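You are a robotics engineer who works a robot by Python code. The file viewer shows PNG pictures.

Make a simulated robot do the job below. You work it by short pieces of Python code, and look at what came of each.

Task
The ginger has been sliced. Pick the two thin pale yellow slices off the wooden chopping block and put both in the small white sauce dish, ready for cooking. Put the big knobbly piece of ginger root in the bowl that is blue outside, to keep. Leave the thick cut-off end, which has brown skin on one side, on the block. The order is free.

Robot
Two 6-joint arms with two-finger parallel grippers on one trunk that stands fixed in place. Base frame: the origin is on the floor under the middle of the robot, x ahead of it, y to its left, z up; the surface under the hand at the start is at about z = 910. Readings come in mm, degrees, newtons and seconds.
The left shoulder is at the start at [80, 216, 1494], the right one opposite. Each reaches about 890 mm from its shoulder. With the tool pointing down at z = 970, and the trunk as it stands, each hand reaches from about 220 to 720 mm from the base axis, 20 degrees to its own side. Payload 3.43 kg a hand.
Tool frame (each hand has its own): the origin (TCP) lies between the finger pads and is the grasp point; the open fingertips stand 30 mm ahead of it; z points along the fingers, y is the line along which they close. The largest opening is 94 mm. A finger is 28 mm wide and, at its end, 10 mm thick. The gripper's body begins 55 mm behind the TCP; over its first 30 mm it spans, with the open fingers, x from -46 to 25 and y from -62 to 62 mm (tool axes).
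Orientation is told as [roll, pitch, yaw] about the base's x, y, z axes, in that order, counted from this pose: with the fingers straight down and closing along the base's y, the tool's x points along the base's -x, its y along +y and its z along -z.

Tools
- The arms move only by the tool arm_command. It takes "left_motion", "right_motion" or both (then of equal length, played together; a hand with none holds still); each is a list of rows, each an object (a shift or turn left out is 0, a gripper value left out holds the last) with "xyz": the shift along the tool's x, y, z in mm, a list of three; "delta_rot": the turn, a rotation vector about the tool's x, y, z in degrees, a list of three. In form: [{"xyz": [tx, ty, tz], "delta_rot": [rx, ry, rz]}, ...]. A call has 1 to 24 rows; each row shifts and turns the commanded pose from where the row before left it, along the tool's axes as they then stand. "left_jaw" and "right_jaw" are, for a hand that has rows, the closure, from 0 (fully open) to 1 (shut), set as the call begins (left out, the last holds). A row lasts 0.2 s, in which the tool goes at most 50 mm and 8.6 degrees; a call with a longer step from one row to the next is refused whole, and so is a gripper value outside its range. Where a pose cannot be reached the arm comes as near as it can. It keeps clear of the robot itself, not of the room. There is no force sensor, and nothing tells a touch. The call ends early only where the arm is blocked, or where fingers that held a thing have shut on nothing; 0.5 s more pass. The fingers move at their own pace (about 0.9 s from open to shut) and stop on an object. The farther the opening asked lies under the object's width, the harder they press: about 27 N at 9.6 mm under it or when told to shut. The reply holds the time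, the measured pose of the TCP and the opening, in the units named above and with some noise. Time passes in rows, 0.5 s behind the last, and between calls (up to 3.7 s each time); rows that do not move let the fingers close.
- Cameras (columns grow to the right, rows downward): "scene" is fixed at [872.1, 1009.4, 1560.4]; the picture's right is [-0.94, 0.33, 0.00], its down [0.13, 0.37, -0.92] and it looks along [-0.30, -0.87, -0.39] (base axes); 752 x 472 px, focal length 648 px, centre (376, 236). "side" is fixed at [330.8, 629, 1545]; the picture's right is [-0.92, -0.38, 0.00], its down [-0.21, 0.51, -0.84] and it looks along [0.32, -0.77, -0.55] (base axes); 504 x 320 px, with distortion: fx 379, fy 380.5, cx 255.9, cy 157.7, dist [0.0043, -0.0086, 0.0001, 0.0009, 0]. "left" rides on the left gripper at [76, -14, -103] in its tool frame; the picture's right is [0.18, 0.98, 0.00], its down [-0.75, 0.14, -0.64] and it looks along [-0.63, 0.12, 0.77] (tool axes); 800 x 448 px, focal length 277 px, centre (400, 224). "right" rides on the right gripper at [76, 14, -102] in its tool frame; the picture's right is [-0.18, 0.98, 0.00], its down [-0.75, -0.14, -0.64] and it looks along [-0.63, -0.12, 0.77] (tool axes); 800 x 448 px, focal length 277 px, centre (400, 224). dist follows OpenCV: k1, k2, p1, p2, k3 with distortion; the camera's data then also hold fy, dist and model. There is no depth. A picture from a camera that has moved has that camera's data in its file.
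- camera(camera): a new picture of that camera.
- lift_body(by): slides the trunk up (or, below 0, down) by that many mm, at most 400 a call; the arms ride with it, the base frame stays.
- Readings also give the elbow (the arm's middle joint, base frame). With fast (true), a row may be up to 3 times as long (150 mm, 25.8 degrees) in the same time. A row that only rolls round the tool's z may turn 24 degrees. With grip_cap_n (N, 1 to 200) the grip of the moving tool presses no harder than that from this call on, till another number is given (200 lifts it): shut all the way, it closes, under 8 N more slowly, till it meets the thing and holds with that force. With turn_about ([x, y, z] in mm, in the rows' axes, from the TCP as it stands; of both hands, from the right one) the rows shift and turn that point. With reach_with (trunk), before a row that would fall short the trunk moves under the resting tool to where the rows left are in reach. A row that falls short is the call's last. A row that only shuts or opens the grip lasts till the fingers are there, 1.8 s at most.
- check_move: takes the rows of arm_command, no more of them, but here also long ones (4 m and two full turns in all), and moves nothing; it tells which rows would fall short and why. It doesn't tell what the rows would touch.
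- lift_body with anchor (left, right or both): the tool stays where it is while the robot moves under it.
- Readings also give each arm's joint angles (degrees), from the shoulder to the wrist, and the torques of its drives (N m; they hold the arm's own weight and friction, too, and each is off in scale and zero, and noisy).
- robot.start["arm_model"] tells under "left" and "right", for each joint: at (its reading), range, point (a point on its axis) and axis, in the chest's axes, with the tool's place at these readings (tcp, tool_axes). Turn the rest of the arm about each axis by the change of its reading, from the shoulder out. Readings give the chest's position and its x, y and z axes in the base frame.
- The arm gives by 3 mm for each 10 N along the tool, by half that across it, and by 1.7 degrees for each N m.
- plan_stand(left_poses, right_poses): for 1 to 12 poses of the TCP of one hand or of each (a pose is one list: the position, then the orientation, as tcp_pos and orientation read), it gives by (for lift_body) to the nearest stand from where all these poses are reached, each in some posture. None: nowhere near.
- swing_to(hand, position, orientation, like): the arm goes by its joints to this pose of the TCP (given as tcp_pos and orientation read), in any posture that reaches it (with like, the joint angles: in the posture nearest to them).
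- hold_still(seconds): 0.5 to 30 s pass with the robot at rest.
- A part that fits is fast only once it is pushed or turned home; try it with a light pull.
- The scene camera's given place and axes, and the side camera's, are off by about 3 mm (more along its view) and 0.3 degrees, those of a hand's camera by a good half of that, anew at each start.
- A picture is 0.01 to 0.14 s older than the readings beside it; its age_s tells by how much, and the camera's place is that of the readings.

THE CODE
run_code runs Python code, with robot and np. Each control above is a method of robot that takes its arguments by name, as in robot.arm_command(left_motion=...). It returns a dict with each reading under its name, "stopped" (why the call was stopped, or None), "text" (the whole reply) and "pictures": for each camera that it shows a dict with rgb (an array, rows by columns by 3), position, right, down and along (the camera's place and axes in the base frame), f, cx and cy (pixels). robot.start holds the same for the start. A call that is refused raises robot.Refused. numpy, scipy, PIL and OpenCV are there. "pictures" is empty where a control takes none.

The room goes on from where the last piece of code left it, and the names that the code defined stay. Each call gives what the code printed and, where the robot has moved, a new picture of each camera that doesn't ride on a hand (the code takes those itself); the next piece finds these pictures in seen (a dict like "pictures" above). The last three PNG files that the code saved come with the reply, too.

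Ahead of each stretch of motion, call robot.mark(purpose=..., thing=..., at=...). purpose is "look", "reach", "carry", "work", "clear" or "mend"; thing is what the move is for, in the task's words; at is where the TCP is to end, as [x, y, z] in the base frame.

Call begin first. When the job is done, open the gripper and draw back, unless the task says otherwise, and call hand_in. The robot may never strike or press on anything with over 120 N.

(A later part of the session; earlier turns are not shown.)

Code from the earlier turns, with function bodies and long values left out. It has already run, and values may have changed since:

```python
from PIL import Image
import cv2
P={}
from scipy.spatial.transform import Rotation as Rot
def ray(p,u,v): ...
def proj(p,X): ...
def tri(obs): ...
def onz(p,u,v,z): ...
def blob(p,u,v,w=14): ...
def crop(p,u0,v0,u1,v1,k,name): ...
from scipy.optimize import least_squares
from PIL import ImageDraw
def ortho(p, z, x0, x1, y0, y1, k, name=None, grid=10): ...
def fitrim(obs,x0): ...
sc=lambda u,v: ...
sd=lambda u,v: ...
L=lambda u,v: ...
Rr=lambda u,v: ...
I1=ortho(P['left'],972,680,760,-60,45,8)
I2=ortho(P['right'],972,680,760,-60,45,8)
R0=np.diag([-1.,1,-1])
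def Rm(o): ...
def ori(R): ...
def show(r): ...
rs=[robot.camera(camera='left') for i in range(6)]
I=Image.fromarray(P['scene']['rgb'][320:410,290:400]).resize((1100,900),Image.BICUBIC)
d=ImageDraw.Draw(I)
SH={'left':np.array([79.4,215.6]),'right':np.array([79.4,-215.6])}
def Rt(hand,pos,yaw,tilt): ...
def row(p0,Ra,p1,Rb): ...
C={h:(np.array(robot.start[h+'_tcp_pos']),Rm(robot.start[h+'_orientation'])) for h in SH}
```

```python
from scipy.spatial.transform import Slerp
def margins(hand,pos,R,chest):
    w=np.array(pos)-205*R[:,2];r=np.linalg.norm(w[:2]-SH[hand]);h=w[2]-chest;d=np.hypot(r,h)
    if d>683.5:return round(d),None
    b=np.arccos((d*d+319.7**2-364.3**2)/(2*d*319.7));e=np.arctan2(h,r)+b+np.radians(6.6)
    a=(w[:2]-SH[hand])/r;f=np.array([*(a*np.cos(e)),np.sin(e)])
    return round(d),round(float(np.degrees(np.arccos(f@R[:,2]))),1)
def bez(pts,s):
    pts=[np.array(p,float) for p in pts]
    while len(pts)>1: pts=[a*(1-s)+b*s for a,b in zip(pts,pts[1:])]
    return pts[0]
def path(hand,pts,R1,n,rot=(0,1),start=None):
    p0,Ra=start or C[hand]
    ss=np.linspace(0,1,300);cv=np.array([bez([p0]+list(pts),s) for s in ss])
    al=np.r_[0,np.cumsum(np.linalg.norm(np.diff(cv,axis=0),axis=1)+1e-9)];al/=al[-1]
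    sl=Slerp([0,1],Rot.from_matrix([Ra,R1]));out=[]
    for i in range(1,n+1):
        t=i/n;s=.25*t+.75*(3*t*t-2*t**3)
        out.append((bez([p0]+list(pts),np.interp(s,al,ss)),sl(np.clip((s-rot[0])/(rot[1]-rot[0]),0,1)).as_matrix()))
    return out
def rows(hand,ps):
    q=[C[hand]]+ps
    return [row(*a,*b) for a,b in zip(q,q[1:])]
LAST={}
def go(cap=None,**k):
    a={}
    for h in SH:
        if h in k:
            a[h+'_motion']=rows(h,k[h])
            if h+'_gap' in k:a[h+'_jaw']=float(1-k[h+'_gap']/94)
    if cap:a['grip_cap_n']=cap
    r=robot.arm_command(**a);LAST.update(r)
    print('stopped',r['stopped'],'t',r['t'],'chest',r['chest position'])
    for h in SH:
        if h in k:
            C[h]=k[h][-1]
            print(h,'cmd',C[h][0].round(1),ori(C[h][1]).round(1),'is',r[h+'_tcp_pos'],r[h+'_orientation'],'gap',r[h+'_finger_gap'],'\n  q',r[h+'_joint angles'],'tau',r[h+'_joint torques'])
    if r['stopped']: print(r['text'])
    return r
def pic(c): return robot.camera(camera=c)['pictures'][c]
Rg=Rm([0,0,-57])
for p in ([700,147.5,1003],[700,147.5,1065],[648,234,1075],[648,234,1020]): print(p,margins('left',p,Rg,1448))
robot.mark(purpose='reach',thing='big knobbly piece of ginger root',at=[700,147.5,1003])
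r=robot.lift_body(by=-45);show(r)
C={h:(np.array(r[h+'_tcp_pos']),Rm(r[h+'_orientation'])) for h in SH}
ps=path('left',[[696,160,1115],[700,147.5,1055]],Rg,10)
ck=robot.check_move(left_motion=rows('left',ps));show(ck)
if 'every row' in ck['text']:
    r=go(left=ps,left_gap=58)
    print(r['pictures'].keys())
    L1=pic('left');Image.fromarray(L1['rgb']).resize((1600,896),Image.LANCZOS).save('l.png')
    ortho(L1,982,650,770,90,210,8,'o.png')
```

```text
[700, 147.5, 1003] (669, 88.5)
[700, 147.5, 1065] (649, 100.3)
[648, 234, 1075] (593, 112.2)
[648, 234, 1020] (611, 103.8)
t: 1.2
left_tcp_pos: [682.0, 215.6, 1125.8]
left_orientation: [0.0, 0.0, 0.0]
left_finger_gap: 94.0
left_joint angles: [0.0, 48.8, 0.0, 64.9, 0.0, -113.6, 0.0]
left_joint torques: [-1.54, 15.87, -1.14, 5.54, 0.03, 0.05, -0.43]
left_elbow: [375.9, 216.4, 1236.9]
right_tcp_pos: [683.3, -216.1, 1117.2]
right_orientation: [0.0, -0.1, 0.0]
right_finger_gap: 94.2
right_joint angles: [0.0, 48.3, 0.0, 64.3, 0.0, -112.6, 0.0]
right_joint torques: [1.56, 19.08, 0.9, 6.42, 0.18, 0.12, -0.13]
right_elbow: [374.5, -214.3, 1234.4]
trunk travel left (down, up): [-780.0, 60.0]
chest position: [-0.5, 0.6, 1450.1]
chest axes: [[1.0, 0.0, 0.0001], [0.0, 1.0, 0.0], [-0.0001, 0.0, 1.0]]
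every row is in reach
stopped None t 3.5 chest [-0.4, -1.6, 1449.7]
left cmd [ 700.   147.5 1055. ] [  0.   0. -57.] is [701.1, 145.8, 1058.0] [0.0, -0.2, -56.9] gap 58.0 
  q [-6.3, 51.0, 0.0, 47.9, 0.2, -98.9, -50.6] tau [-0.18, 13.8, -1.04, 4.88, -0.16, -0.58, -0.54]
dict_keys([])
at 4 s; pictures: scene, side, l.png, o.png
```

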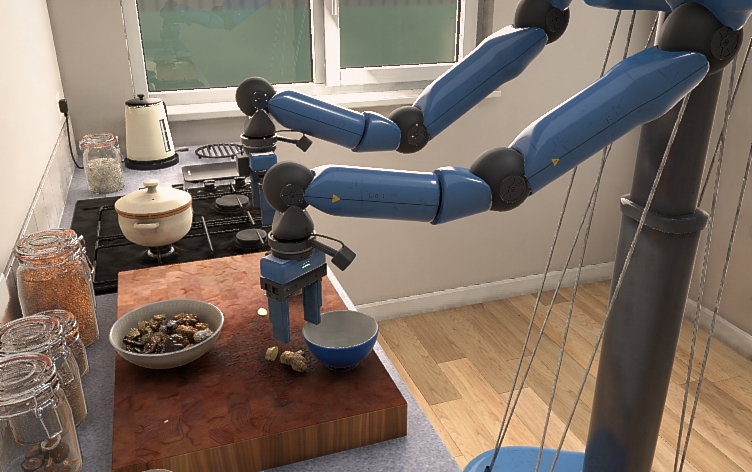

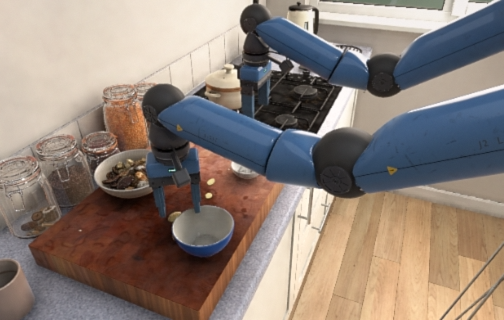

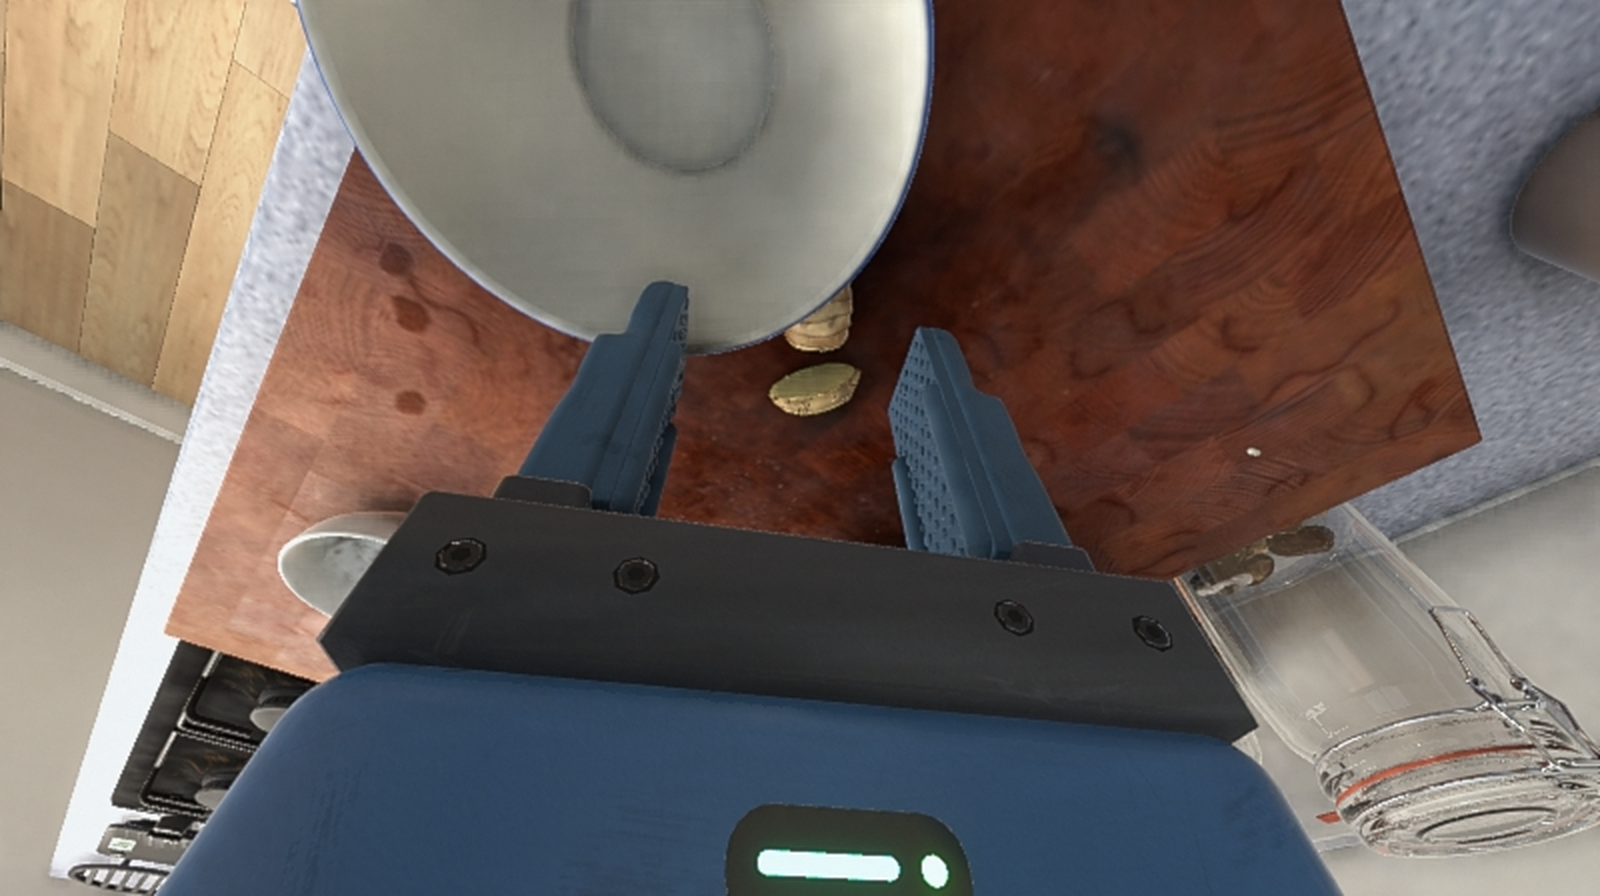

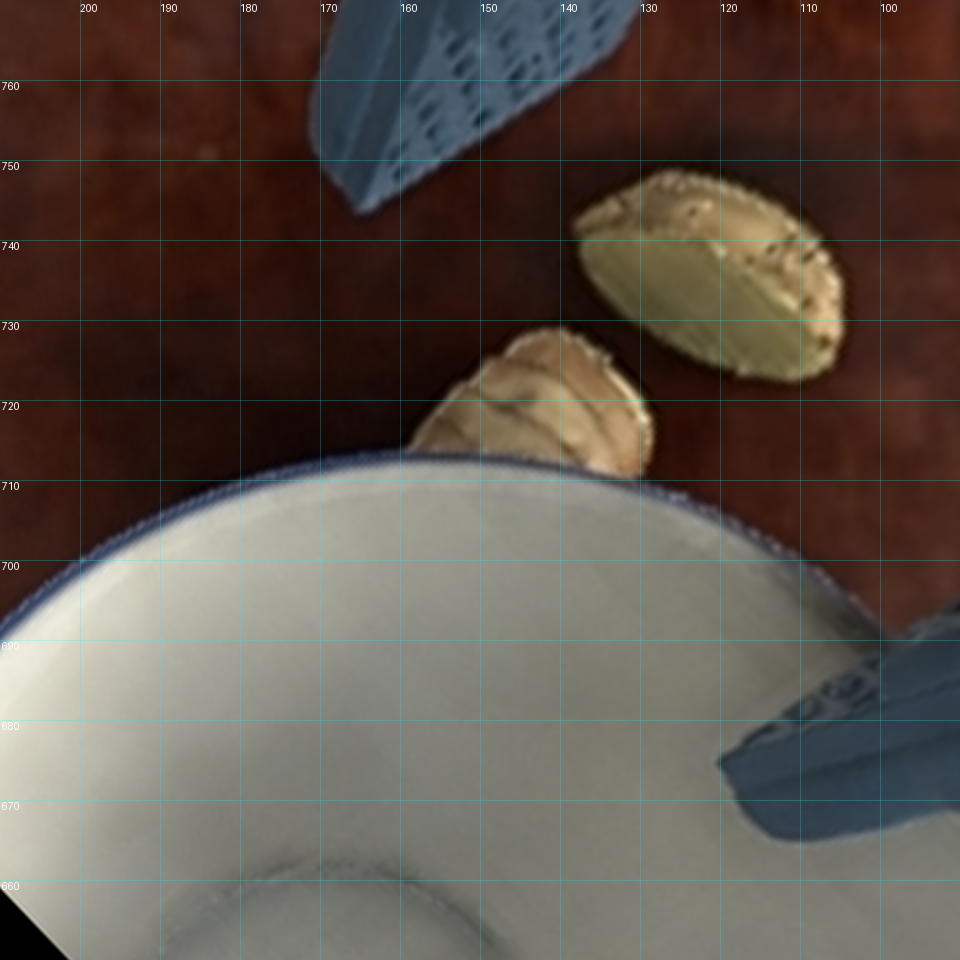

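```python
Q={c:pic(c) for c in ['scene','side','left','right']}
crop(Q['scene'],240,280,400,400,8,'s.png')
crop(Q['side'],140,170,260,270,9,'d.png')
Image.fromarray(Q['right']['rgb']).resize((1600,896),Image.LANCZOS).save('r.png')
print([onz(L1,u/2,v/2,1028).round(1) for u,v in [(298,3),(355,148),(480,290),(700,354),(850,285),(920,160),(935,30)]])
print(np.abs(Q['left']['rgb'].astype(int)-L1['rgb']).mean(),Q['left']['position'],L1['position'])
a=np.linspace(0,2*np.pi,200);rim=np.stack([647.8+60*np.cos(a),234.1+60*np.sin(a),0*a+1029],-1)
for p,R in ps:
    c=np.array([p+R@[x,y,30] for x in(-14,14) for y in(-57,-47,-39,-29,29,39,47,57)])
    print(p.round(),np.linalg.norm(c[:,None]-rim,axis=2).min().round())
```

```text
[array([ 581.7,  136.9, 1028. ]), array([ 597.1,  118. , 1028. ]), array([ 630.2,  104.9, 1028. ]), array([ 681.7,  128.5, 1028. ]), array([ 697. ,  170.5, 1028. ]), array([ 687.1,  200.6, 1028. ]), array([ 671.3,  216.8, 1028. ])]
3.792071242559524 [ 647.5  204.  1161.1] [ 647.5  204.  1161.1]
[ 683.  211. 1125.] 66.0
[ 685.  203. 1122.] 63.0
[ 688.  192. 1118.] 59.0
[ 691.  181. 1111.] 53.0
[ 694.  170. 1102.] 43.0
[ 696.  161. 1091.] 33.0
[ 698.  155. 1079.] 26.0
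[ 699.  151. 1068.] 25.0
[ 700.  149. 1060.] 28.0
[ 700.  148. 1055.] 31.0
at 4 s; pictures: s.png, d.png, r.png
```

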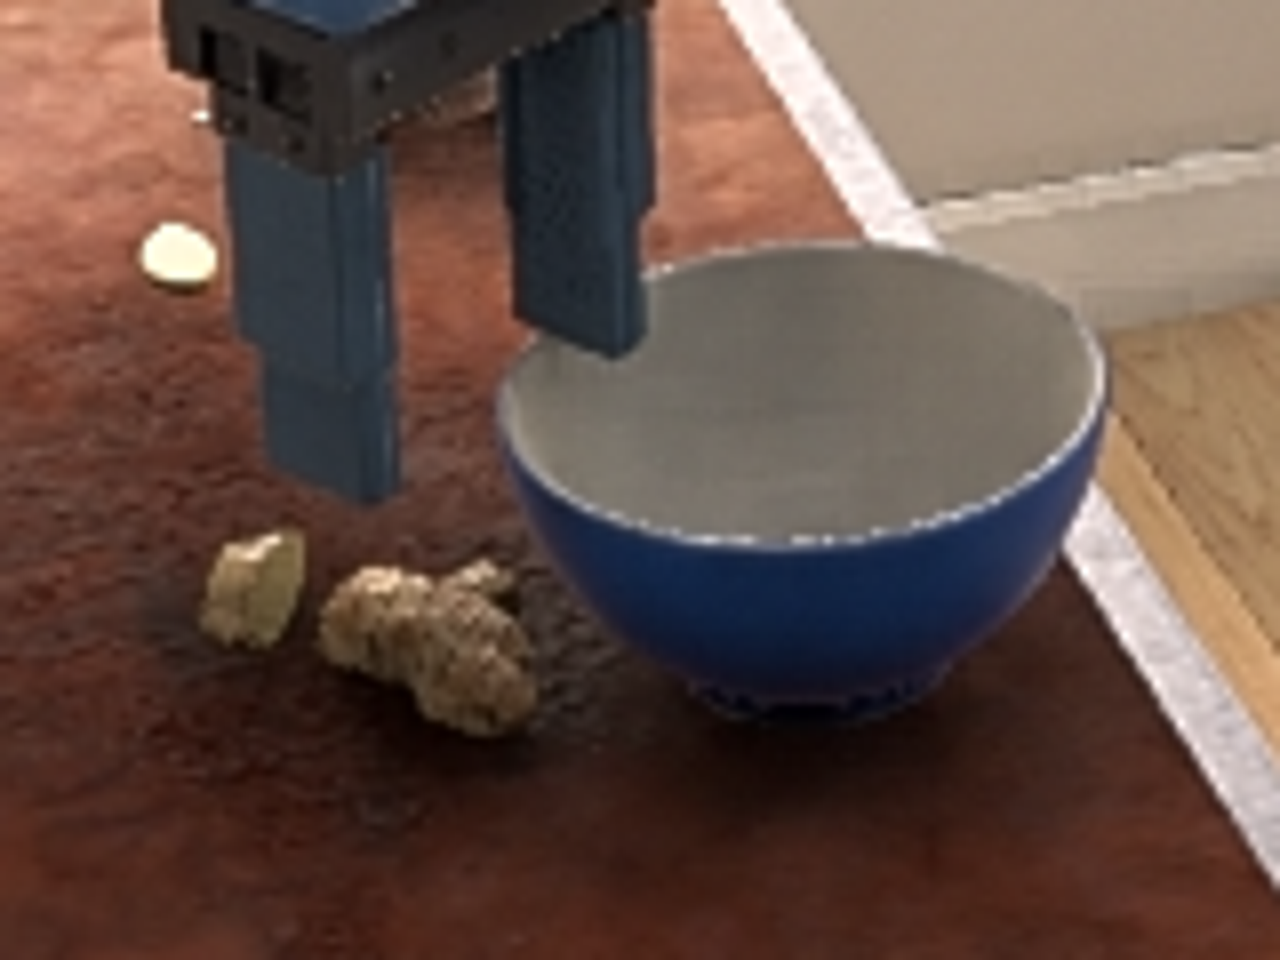

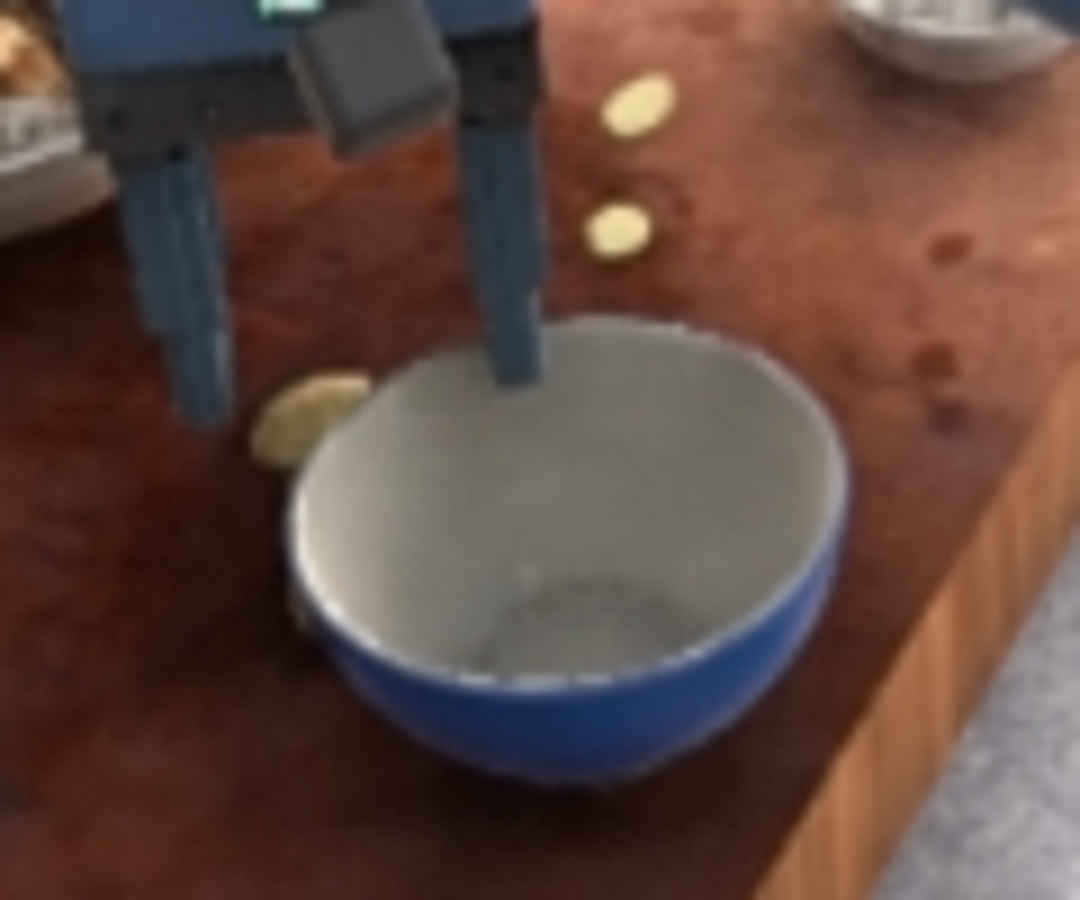

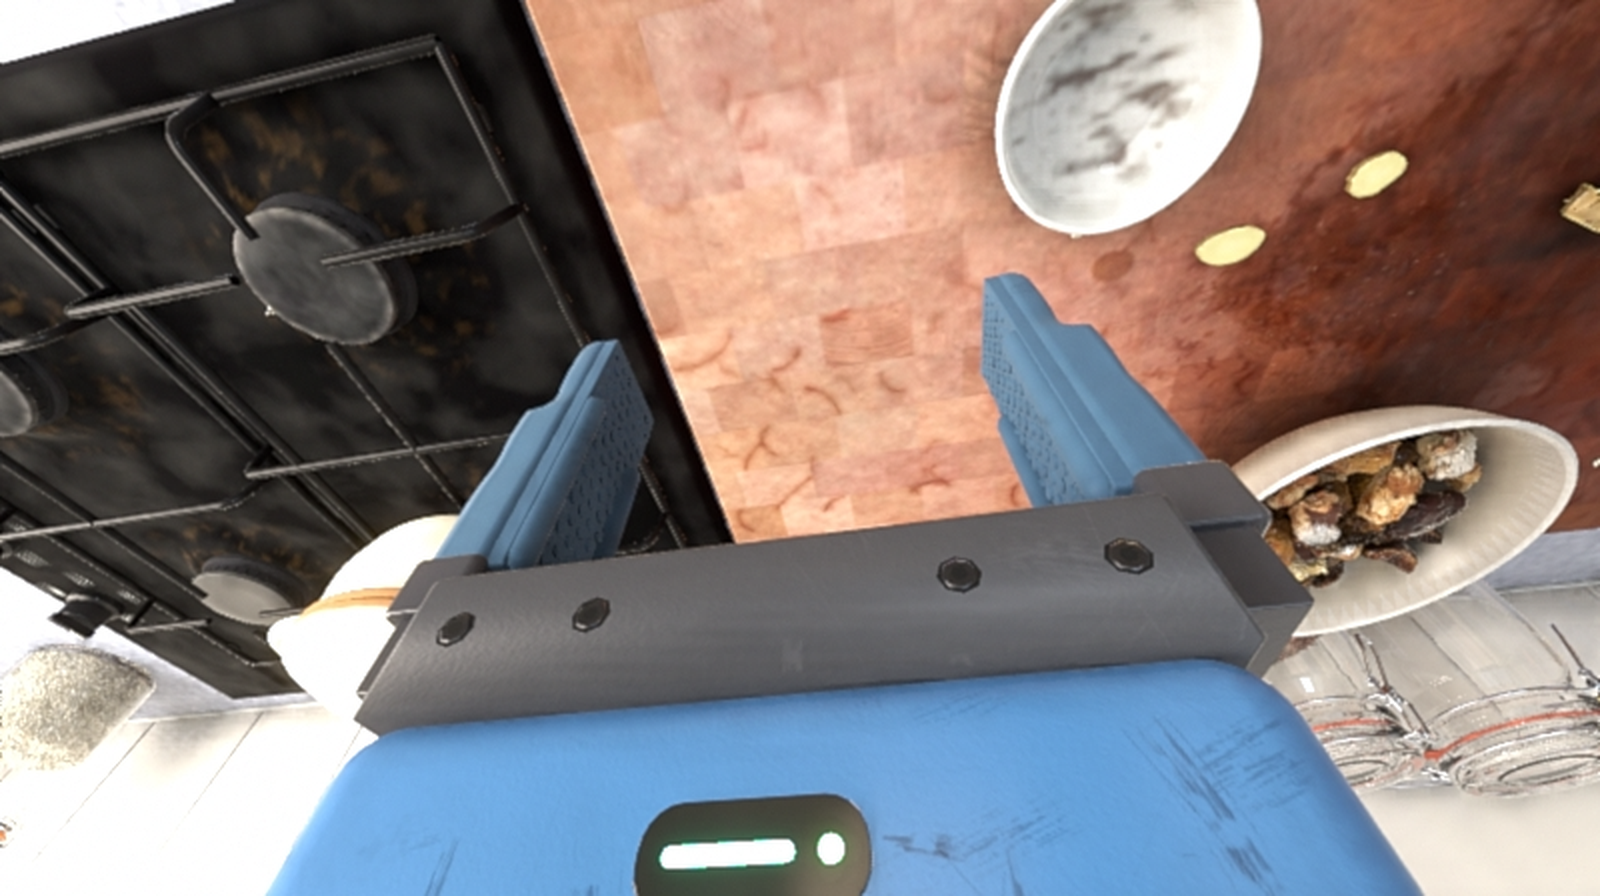

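```python
sc=lambda u,v:(Q['scene'],240+u/8,280+v/8)
sd=lambda u,v:(Q['side'],140+u/9,170+v/9)
L=lambda u,v:(L1,u/2,v/2)
obs=[sc(497,410),sc(830,241),sc(1110,380),sc(780,549),sc(1000,510),sc(570,505),sc(1020,278),sd(290,515),sd(600,315),sd(848,480),sd(530,690),sd(740,625),sd(360,640),sd(750,350),sd(400,375)]+[L(u,v) for u,v in [(298,3),(355,148),(480,290),(700,354),(850,285),(920,160),(935,30)]]
print(fitrim(obs,[636,165,1028,60]))
def res(q):
    n=np.array([q[4],q[5],1]);o=[]
    for p,u,v in obs:
        a,d=ray(p,u,v);X=a+d*((q[:3]-a)@n)/(d@n);o.append(np.linalg.norm(X-q[:3])-q[3])
    return o
s=least_squares(res,[636,165,1028,60,0,0]);print(s.x.round(3),np.round(s.fun,1))
print('floor',fitrim([L(570,30),L(610,135),L(690,174),L(755,145),L(778,70),sd(600,577),sd(480,645),sd(700,620)],[636,165,977,27]))
# root outline from the first left picture
ol=[(535,190),(455,212),(437,250),(445,320),(480,370),(440,410),(420,455),(455,530),(530,598),(570,595),(650,550),(700,500),(800,490),(870,435),(897,380),(885,330),(830,310),(775,325),(740,278),(690,262),(630,272),(590,290),(560,230)]
root=np.array([onz(P['left'],260+u/9,60+v/9,981)[:2] for u,v in ol]);print(root.round(1).tolist())
cut=np.array([[742,139],[749,126],[746,116],[738,106],[729,104],[722,110],[725,124],[735,137]])
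import itertools
def dens(pl):return np.vstack([np.linspace(a,b,12,endpoint=False) for a,b in zip(pl,np.roll(pl,-1,0))])
rd,cd=dens(root),dens(cut)
M=cv2.moments(root.astype(np.float32));com=np.array([M['m10'],M['m01']])/M['m00'];print('com',com)
bc=s.x[:2]
for ang in range(45,150,5):
  n=np.array([np.cos(np.radians(ang)),np.sin(np.radians(ang))]);t=np.array([n[1],-n[0]])
  for t0 in range(0,16):
    N=(rd-com)@n;T=(rd-com)@t;m=abs(T-t0)<=14
    lo,hi=N[m].min(),N[m].max();g=hi-lo+10;c=(lo+hi)/2
    F=np.array([com+(c+sg*(g/2+dn))*n+(t0+dt)*t for sg in(-1,1) for dn in (-5,0,5,10,16) for dt in np.linspace(-14,14,8)])
    cb=np.linalg.norm(F-bc,axis=1).min()-60.5
    if cb>=4:
        cc=np.linalg.norm(F[:,None]-cd,axis=2).min()
        print(ang,t0,'w',round(hi-lo),'ctr',(com+c*n+t0*t).round(1),'bowl',round(cb,1),'cut',round(cc,1),'Tlo',T[m&(N<lo+1)].min().round(),T[m&(N<lo+1)].max().round(),'Thi',T[m&(N>hi-1)].min().round(),T[m&(N>hi-1)].max().round());break
```

```text
(array([ 635.8,  164.7, 1029.2,   59.2]), array([ 0. , -3.2,  1.3, -0.7,  1. ,  0.7, -0.4, -1.5,  0.4,  3.3, -2.8,
       -2.3, -3.3,  1.5, -2.9,  0.8,  0.5, -0.1, -1.3,  1.9,  3.2,  3.7]))
[ 6.35714e+02  1.63968e+02  1.02865e+03  6.02300e+01  1.30000e-02
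 -3.40000e-02] [-1.2 -1.2  0.4  0.7  2.7 -0.3 -1.  -2.1  2.1  1.9 -1.7 -2.5 -3.   1.7
 -2.1 -0.2  0.1  0.1 -1.4  1.4  2.6  3.1]
floor (array([634. , 167. , 978.1,  28.1]), array([-1.7, -1.8, -0.5,  1.5,  1.4,  1.9, -3.1,  2.4]))
[[684.4, 138.1], [688.1, 129.7], [692.3, 127.7], [699.4, 128.4], [704.1, 132.1], [709.3, 127.6], [714.7, 125.3], [722.6, 129.0], [729.1, 137.6], [727.8, 142.2], [720.8, 151.3], [713.9, 156.8], [710.7, 168.0], [703.1, 175.4], [696.6, 177.9], [691.6, 176.1], [690.6, 169.9], [693.3, 164.1], [689.1, 160.1], [688.5, 154.6], [690.7, 148.3], [693.4, 144.0], [687.9, 140.8]]
com [705.03930225 148.0359572 ]
55 13 w 39 ctr [712.9 136.7] bowl 4.5 cut 7.1 Tlo -1.0 2.0 Thi -1.0 -0.0
60 11 w 42 ctr [712.9 139.6] bowl 4.6 cut 8.2 Tlo -3.0 0.0 Thi -2.0 -2.0
65 9 w 45 ctr [712.6 142.9] bowl 4.7 cut 7.5 Tlo -5.0 -1.0 Thi -4.0 -3.0
70 7 w 46 ctr [711.5 145.4] bowl 4.8 cut 7.0 Tlo -7.0 -3.0 Thi -6.0 -5.0
75 5 w 49 ctr [710.3 148.2] bowl 4.9 cut 6.7 Tlo -9.0 -5.0 Thi -9.0 -7.0
80 3 w 50 ctr [708.4 150. ] bowl 4.0 cut 6.4 Tlo -11.0 -6.0 Thi -11.0 -7.0
85 6 w 50 ctr [711.3 150.6] bowl 4.5 cut 0.5 Tlo -8.0 13.0 Thi -8.0 -4.0
90 8 w 52 ctr [713.  151.1] bowl 4.1 cut 0.6 Tlo 7.0 12.0 Thi -6.0 -4.0
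95 11 w 52 ctr [715.8 151.7] bowl 4.6 cut 0.6 Tlo 6.0 10.0 Thi -3.0 -1.0
100 13 w 53 ctr [717.4 152.9] bowl 4.0 cut 0.5 Tlo 4.0 9.0 Thi -1.0 1.0
at 4 s; pictures: none, as the robot has not moved
```

```python
Rg=Rm([0,0,-10])@Rot.from_rotvec([0,7,0],degrees=True).as_matrix();print(Rg[:,2])
G=np.array([708.3,151,1004.8]);PG=G-66*Rg[:,2]
PA=[727,-31,1095];RA=Rt('right',PA,90,5)
for ch in(1448,1358,1275):print(ch,margins('left',PG,Rm([0,0,-10]),ch),margins('left',PG,Rg,ch),margins('left',G,Rg,ch),margins('right',PA,RA,ch))
assert Rg[0,2]<0
pl=path('left',[[700,147.5,1075],PG],Rg,13,rot=(.2,1))
pr=path('right',[PA],RA,13)
for h,p in(('left',pl),('right',pr)):print(max(np.linalg.norm(x['delta_rot']) for x in rows(h,p)))
pl=path('left',[[700,147.5,1075],PG],Rg,15,rot=(.2,1))
pr=path('right',[PA],RA,15)
ck=robot.check_move(left_motion=rows('left',pl),right_motion=rows('right',pr));show(ck)
if 'every row' in ck['text']:
    robot.mark(purpose='mend',thing='big knobbly piece of ginger root',at=PG.round(1).tolist())
    r=go(left=pl,left_gap=63,right=pr,right_gap=32)
    L2=pic('left');Image.fromarray(L2['rgb']).resize((1600,896),Image.LANCZOS).save('l.png')
    R2=pic('right');Image.fromarray(R2['rgb']).resize((1600,896),Image.LANCZOS).save('r.png')
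```

```text
[-0.12001787  0.02116239 -0.99254615]
1448 (663, 96.7) (688, None) (699, None) (672, 90.2)
1358 (646, 109.9) (670, 108.6) (674, 101.2) (658, 103.4)
1275 (640, 118.7) (665, 117.9) (661, 113.9) (656, 111.3)
6.2684826996144505
9.514816512936964
every row is in reach
stopped None t 7.1 chest [1.2, -1.3, 1448.1]
left cmd [ 716.2  149.6 1070.3] [ -0.   7. -10.] is [716.5, 149.8, 1070.3] [0.0, 6.7, -11.5] gap 63.2 
  q [-6.2, 68.8, 0.0, 13.9, -0.6, -89.2, -5.3] tau [-1.13, 17.68, -0.8, 5.71, -0.01, -0.16, -0.45]
right cmd [ 727.  -31. 1095.] [-4.8 -1.4 90.1] is [724.6, -28.8, 1096.5] [-4.8, -1.1, 89.9] gap 31.8 
  q [-16.2, 60.5, 0.0, 35.7, -0.3, -91.2, -73.8] tau [1.2, 21.74, 1.03, 7.05, 0.07, 0.09, -0.21]
at 7 s; pictures: scene, side, l.png, r.png
```

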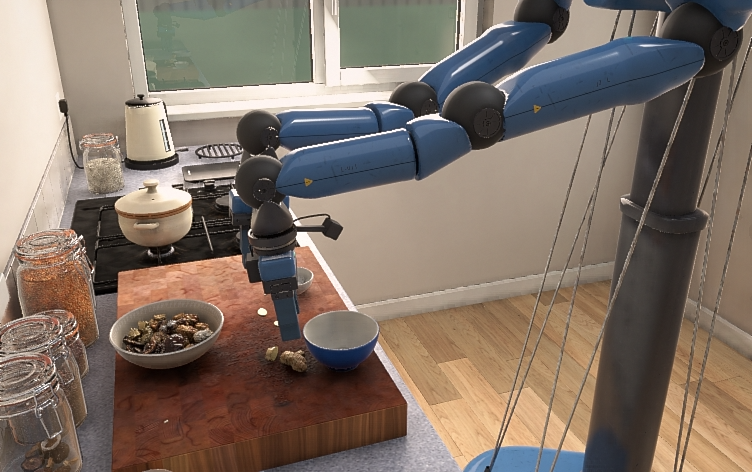

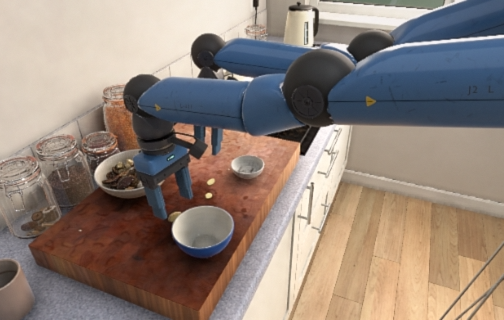

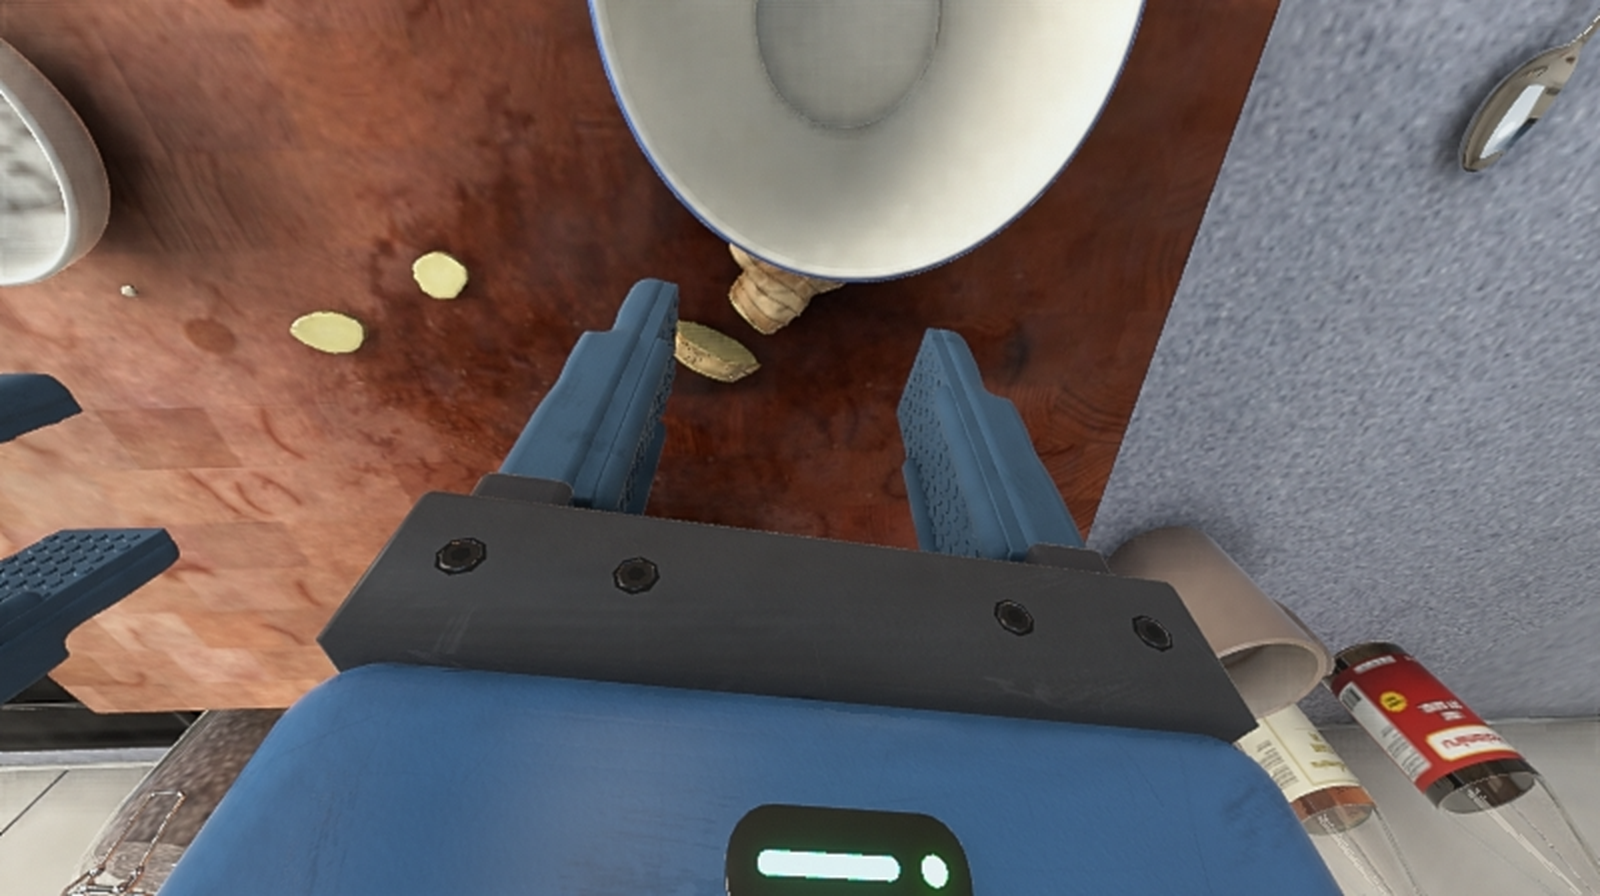

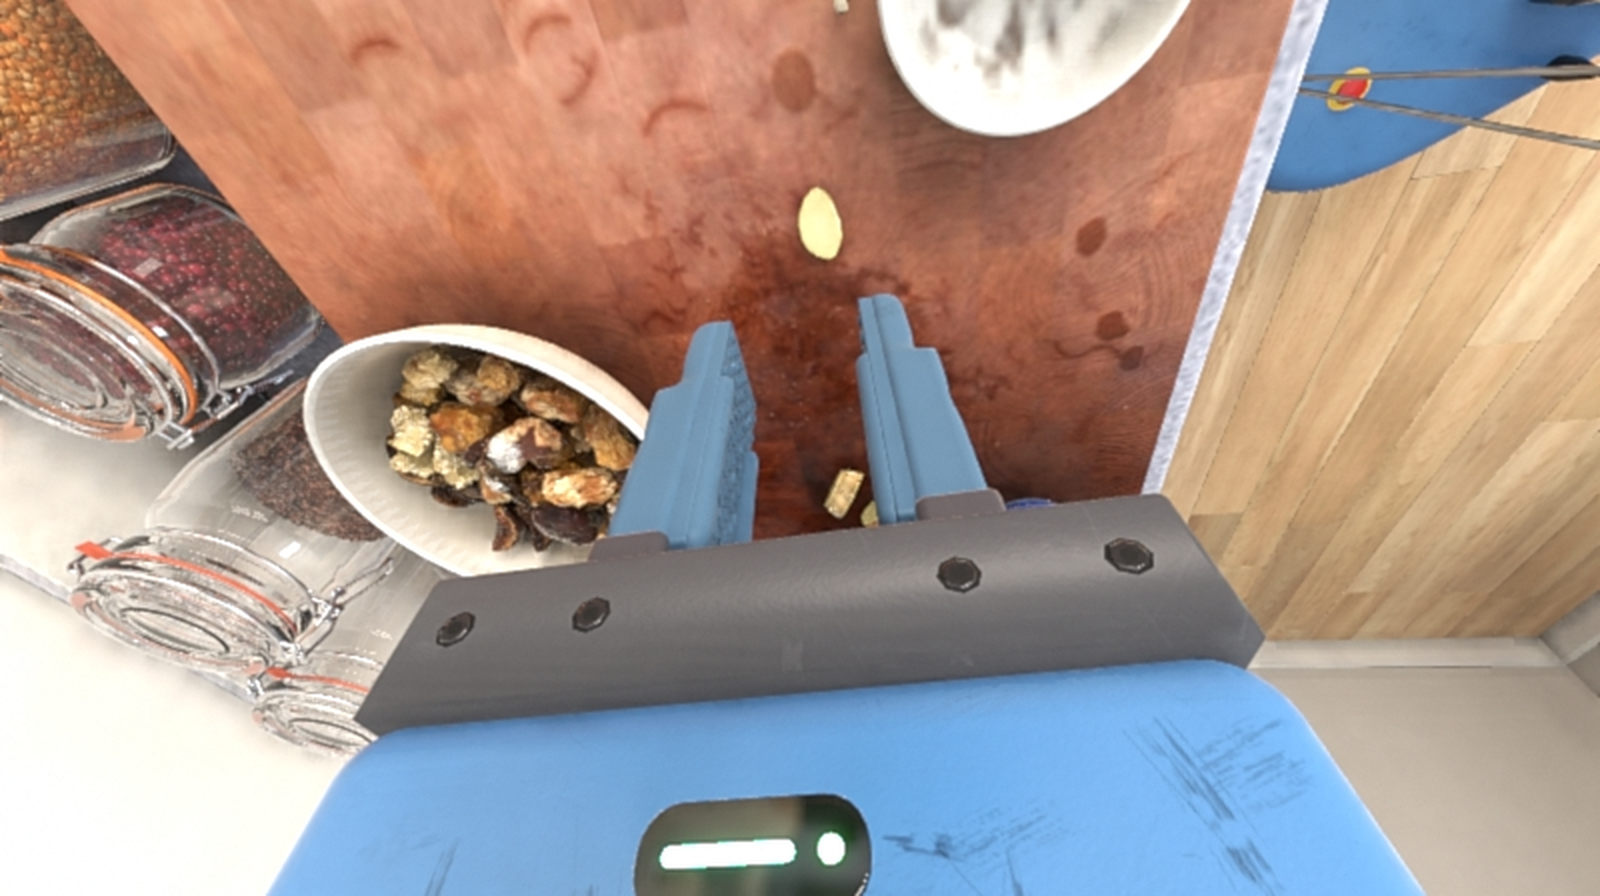

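```python
print('rim',[onz(L2,u/2,v/2,1030).round(1) for u,v in [(589,3),(640,150),(730,243),(860,282),(1000,233),(1090,130),(1146,3)]])
robot.mark(purpose='reach',thing='big knobbly piece of ginger root',at=G.tolist())
r=robot.lift_body(by=-90,anchor='both');show(r);LAST.update(r)
L3=pic('left');R3=pic('right');S3=pic('scene')
I=ortho(L3,981,660,770,90,210,8);d=ImageDraw.Draw(I)
f=lambda pl:[((210-p[1])*8,(770-p[0])*8) for p in list(pl)+[pl[0]]]
d.line(f(root),fill=(0,255,0))
for sg in(-1,1): d.line(f([G+Rg@[x,sg*y,24] for x,y in[(-14,31.5),(14,31.5),(14,41.5),(-14,41.5)]]),fill=(255,0,0),width=2)
I.save('o.png')
I=ortho(L3,1030,660,770,90,210,8);d=ImageDraw.Draw(I)
for sg in(-1,1): d.line(f([G+Rg@[x,sg*y,-25] for x,y in[(-14,31.5),(14,31.5),(14,48.5),(-14,48.5)]]),fill=(255,0,0),width=2)
I.save('o2.png')
```

```text
rim [array([ 633.4,  107.3, 1030. ]), array([ 661.3,  113.3, 1030. ]), array([ 683.4,  133.1, 1030. ]), array([ 694.5,  168. , 1030. ]), array([ 682.4,  204.5, 1030. ]), array([ 659. ,  222.1, 1030. ]), array([ 635.1,  227.8, 1030. ])]
t: 8.9
left_tcp_pos: [715.4, 150.5, 1070.9]
left_orientation: [0.0, 6.7, -11.6]
left_finger_gap: 63.2
left_joint angles: [-6.1, 64.9, 0.0, 38.0, -0.7, -109.5, -5.6]
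left_joint torques: [-1.25, 17.44, -1.0, 6.04, 0.1, -0.18, -0.36]
left_elbow: [419.9, 177.8, 1240.6]
right_tcp_pos: [727.0, -30.6, 1096.5]
right_orientation: [-4.8, -1.1, 89.9]
right_finger_gap: 31.8
right_joint angles: [-16.2, 63.7, 0.0, 45.2, -0.3, -103.9, -73.9]
right_joint torques: [1.18, 21.42, 0.67, 6.43, 0.13, 0.15, -0.22]
right_elbow: [407.4, -121.1, 1232.7]
trunk travel left (down, up): [-690.0, 150.0]
chest position: [0.3, 0.1, 1360.4]
chest axes: [[1.0, 0.0, -0.0005], [0.0, 1.0, 0.0], [0.0005, 0.0, 1.0]]
at 9 s; pictures: scene, side, o.png, o2.png
```

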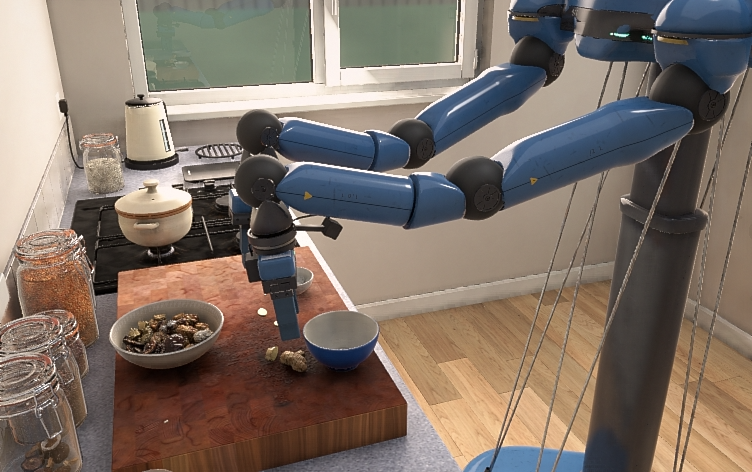

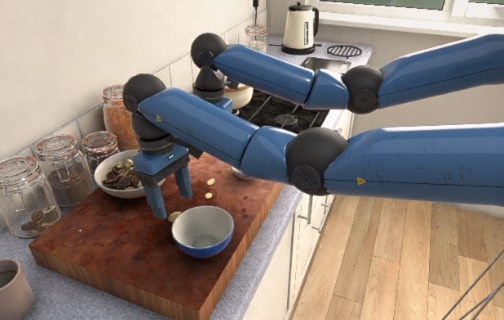

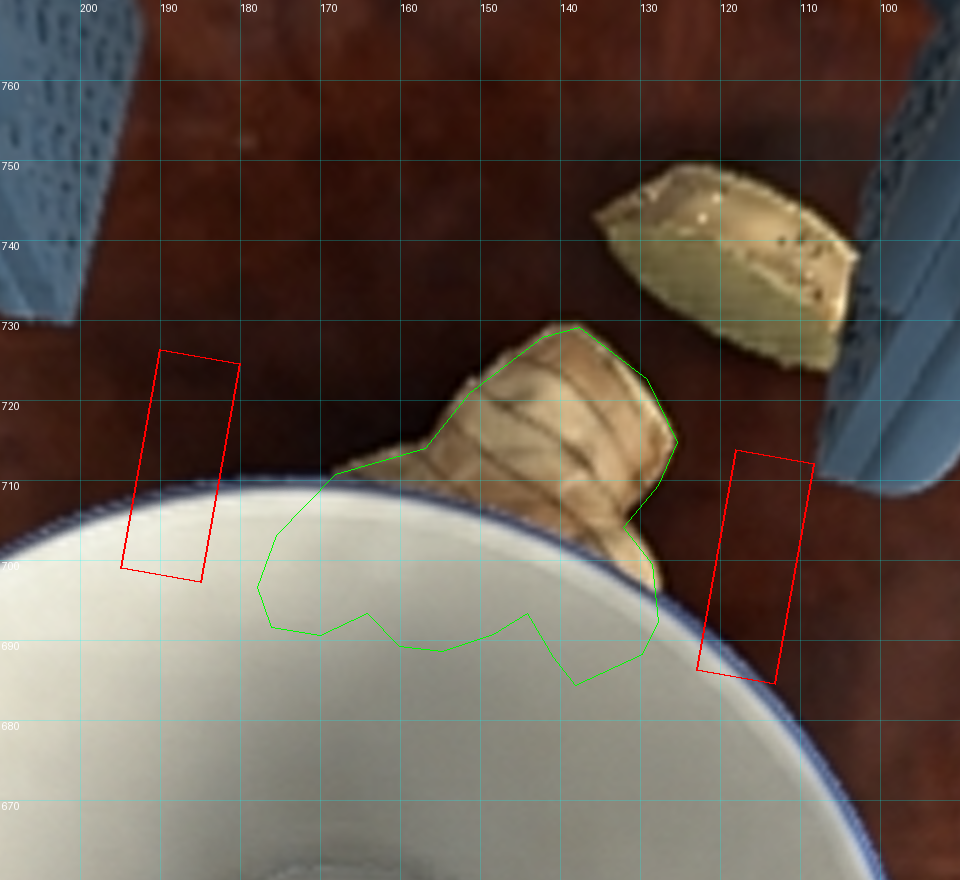

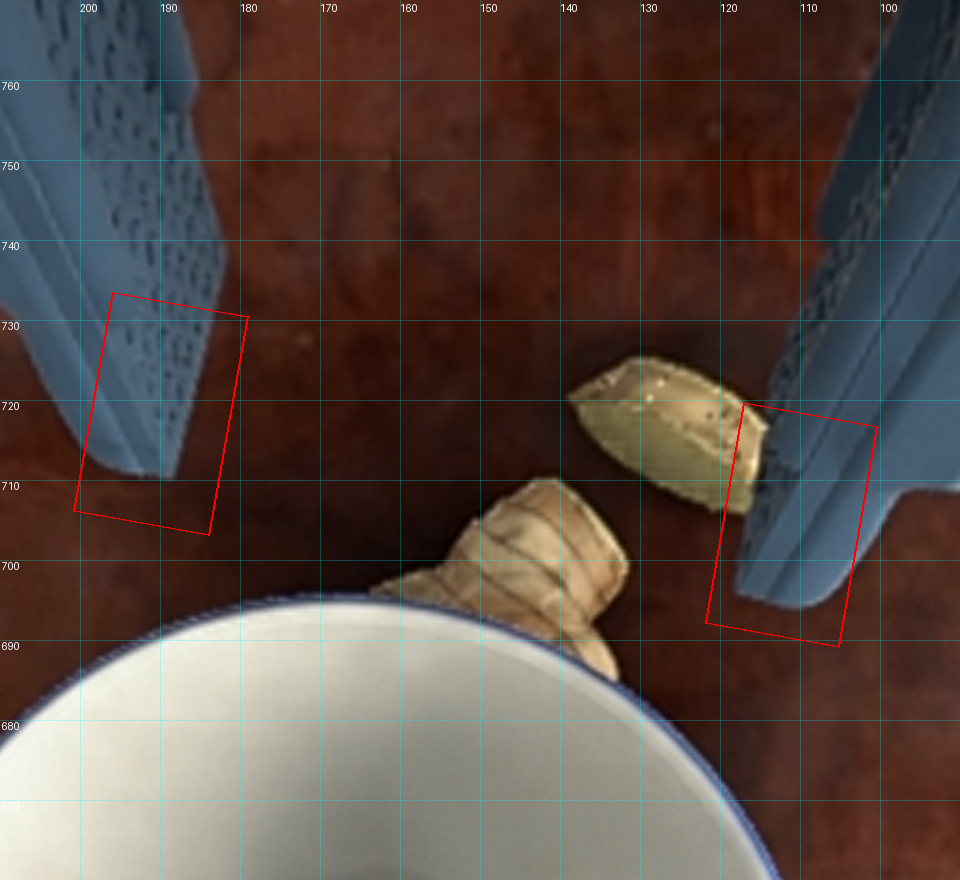

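```python
C['left']=(np.array([715.9,150.2,1070.6]),Rm([0,6.7,-11.5]))
G=np.array([707,151.5,1005.])
robot.mark(purpose='reach',thing='big knobbly piece of ginger root',at=G.tolist())
r=go(left=path('left',[G],Rg,6))
if not r['stopped']:
    r=go(left=[C['left']],left_gap=0,cap=14)
L4=pic('left');Image.fromarray(L4['rgb']).resize((1600,896),Image.LANCZOS).save('l.png')
crop(pic('scene'),240,280,400,400,8,'s.png')
```

```text
stopped None t 10.6 chest [0.2, 0.1, 1360.5]
left cmd [ 707.   151.5 1005. ] [ -0.   7. -10.] is [706.5, 150.3, 1004.7] [0.0, 7.1, -10.1] gap 63.2 
  q [-6.0, 60.9, 0.0, 34.2, -0.5, -102.1, -4.2] tau [-1.71, 17.18, -0.74, 6.55, -0.01, -0.42, -0.39]
stopped None t 12.0 chest [-0.1, 0.1, 1360.5]
left cmd [ 707.   151.5 1005. ] [ -0.   7. -10.] is [705.7, 150.6, 1004.5] [0.0, 7.2, -10.1] gap 47.8 
  q [-6.1, 61.0, 0.0, 34.1, -0.5, -102.1, -4.2] tau [-1.64, 17.39, -0.9, 6.03, 0.04, -0.11, -0.34]
at 12 s; pictures: scene, side, l.png, s.png
```

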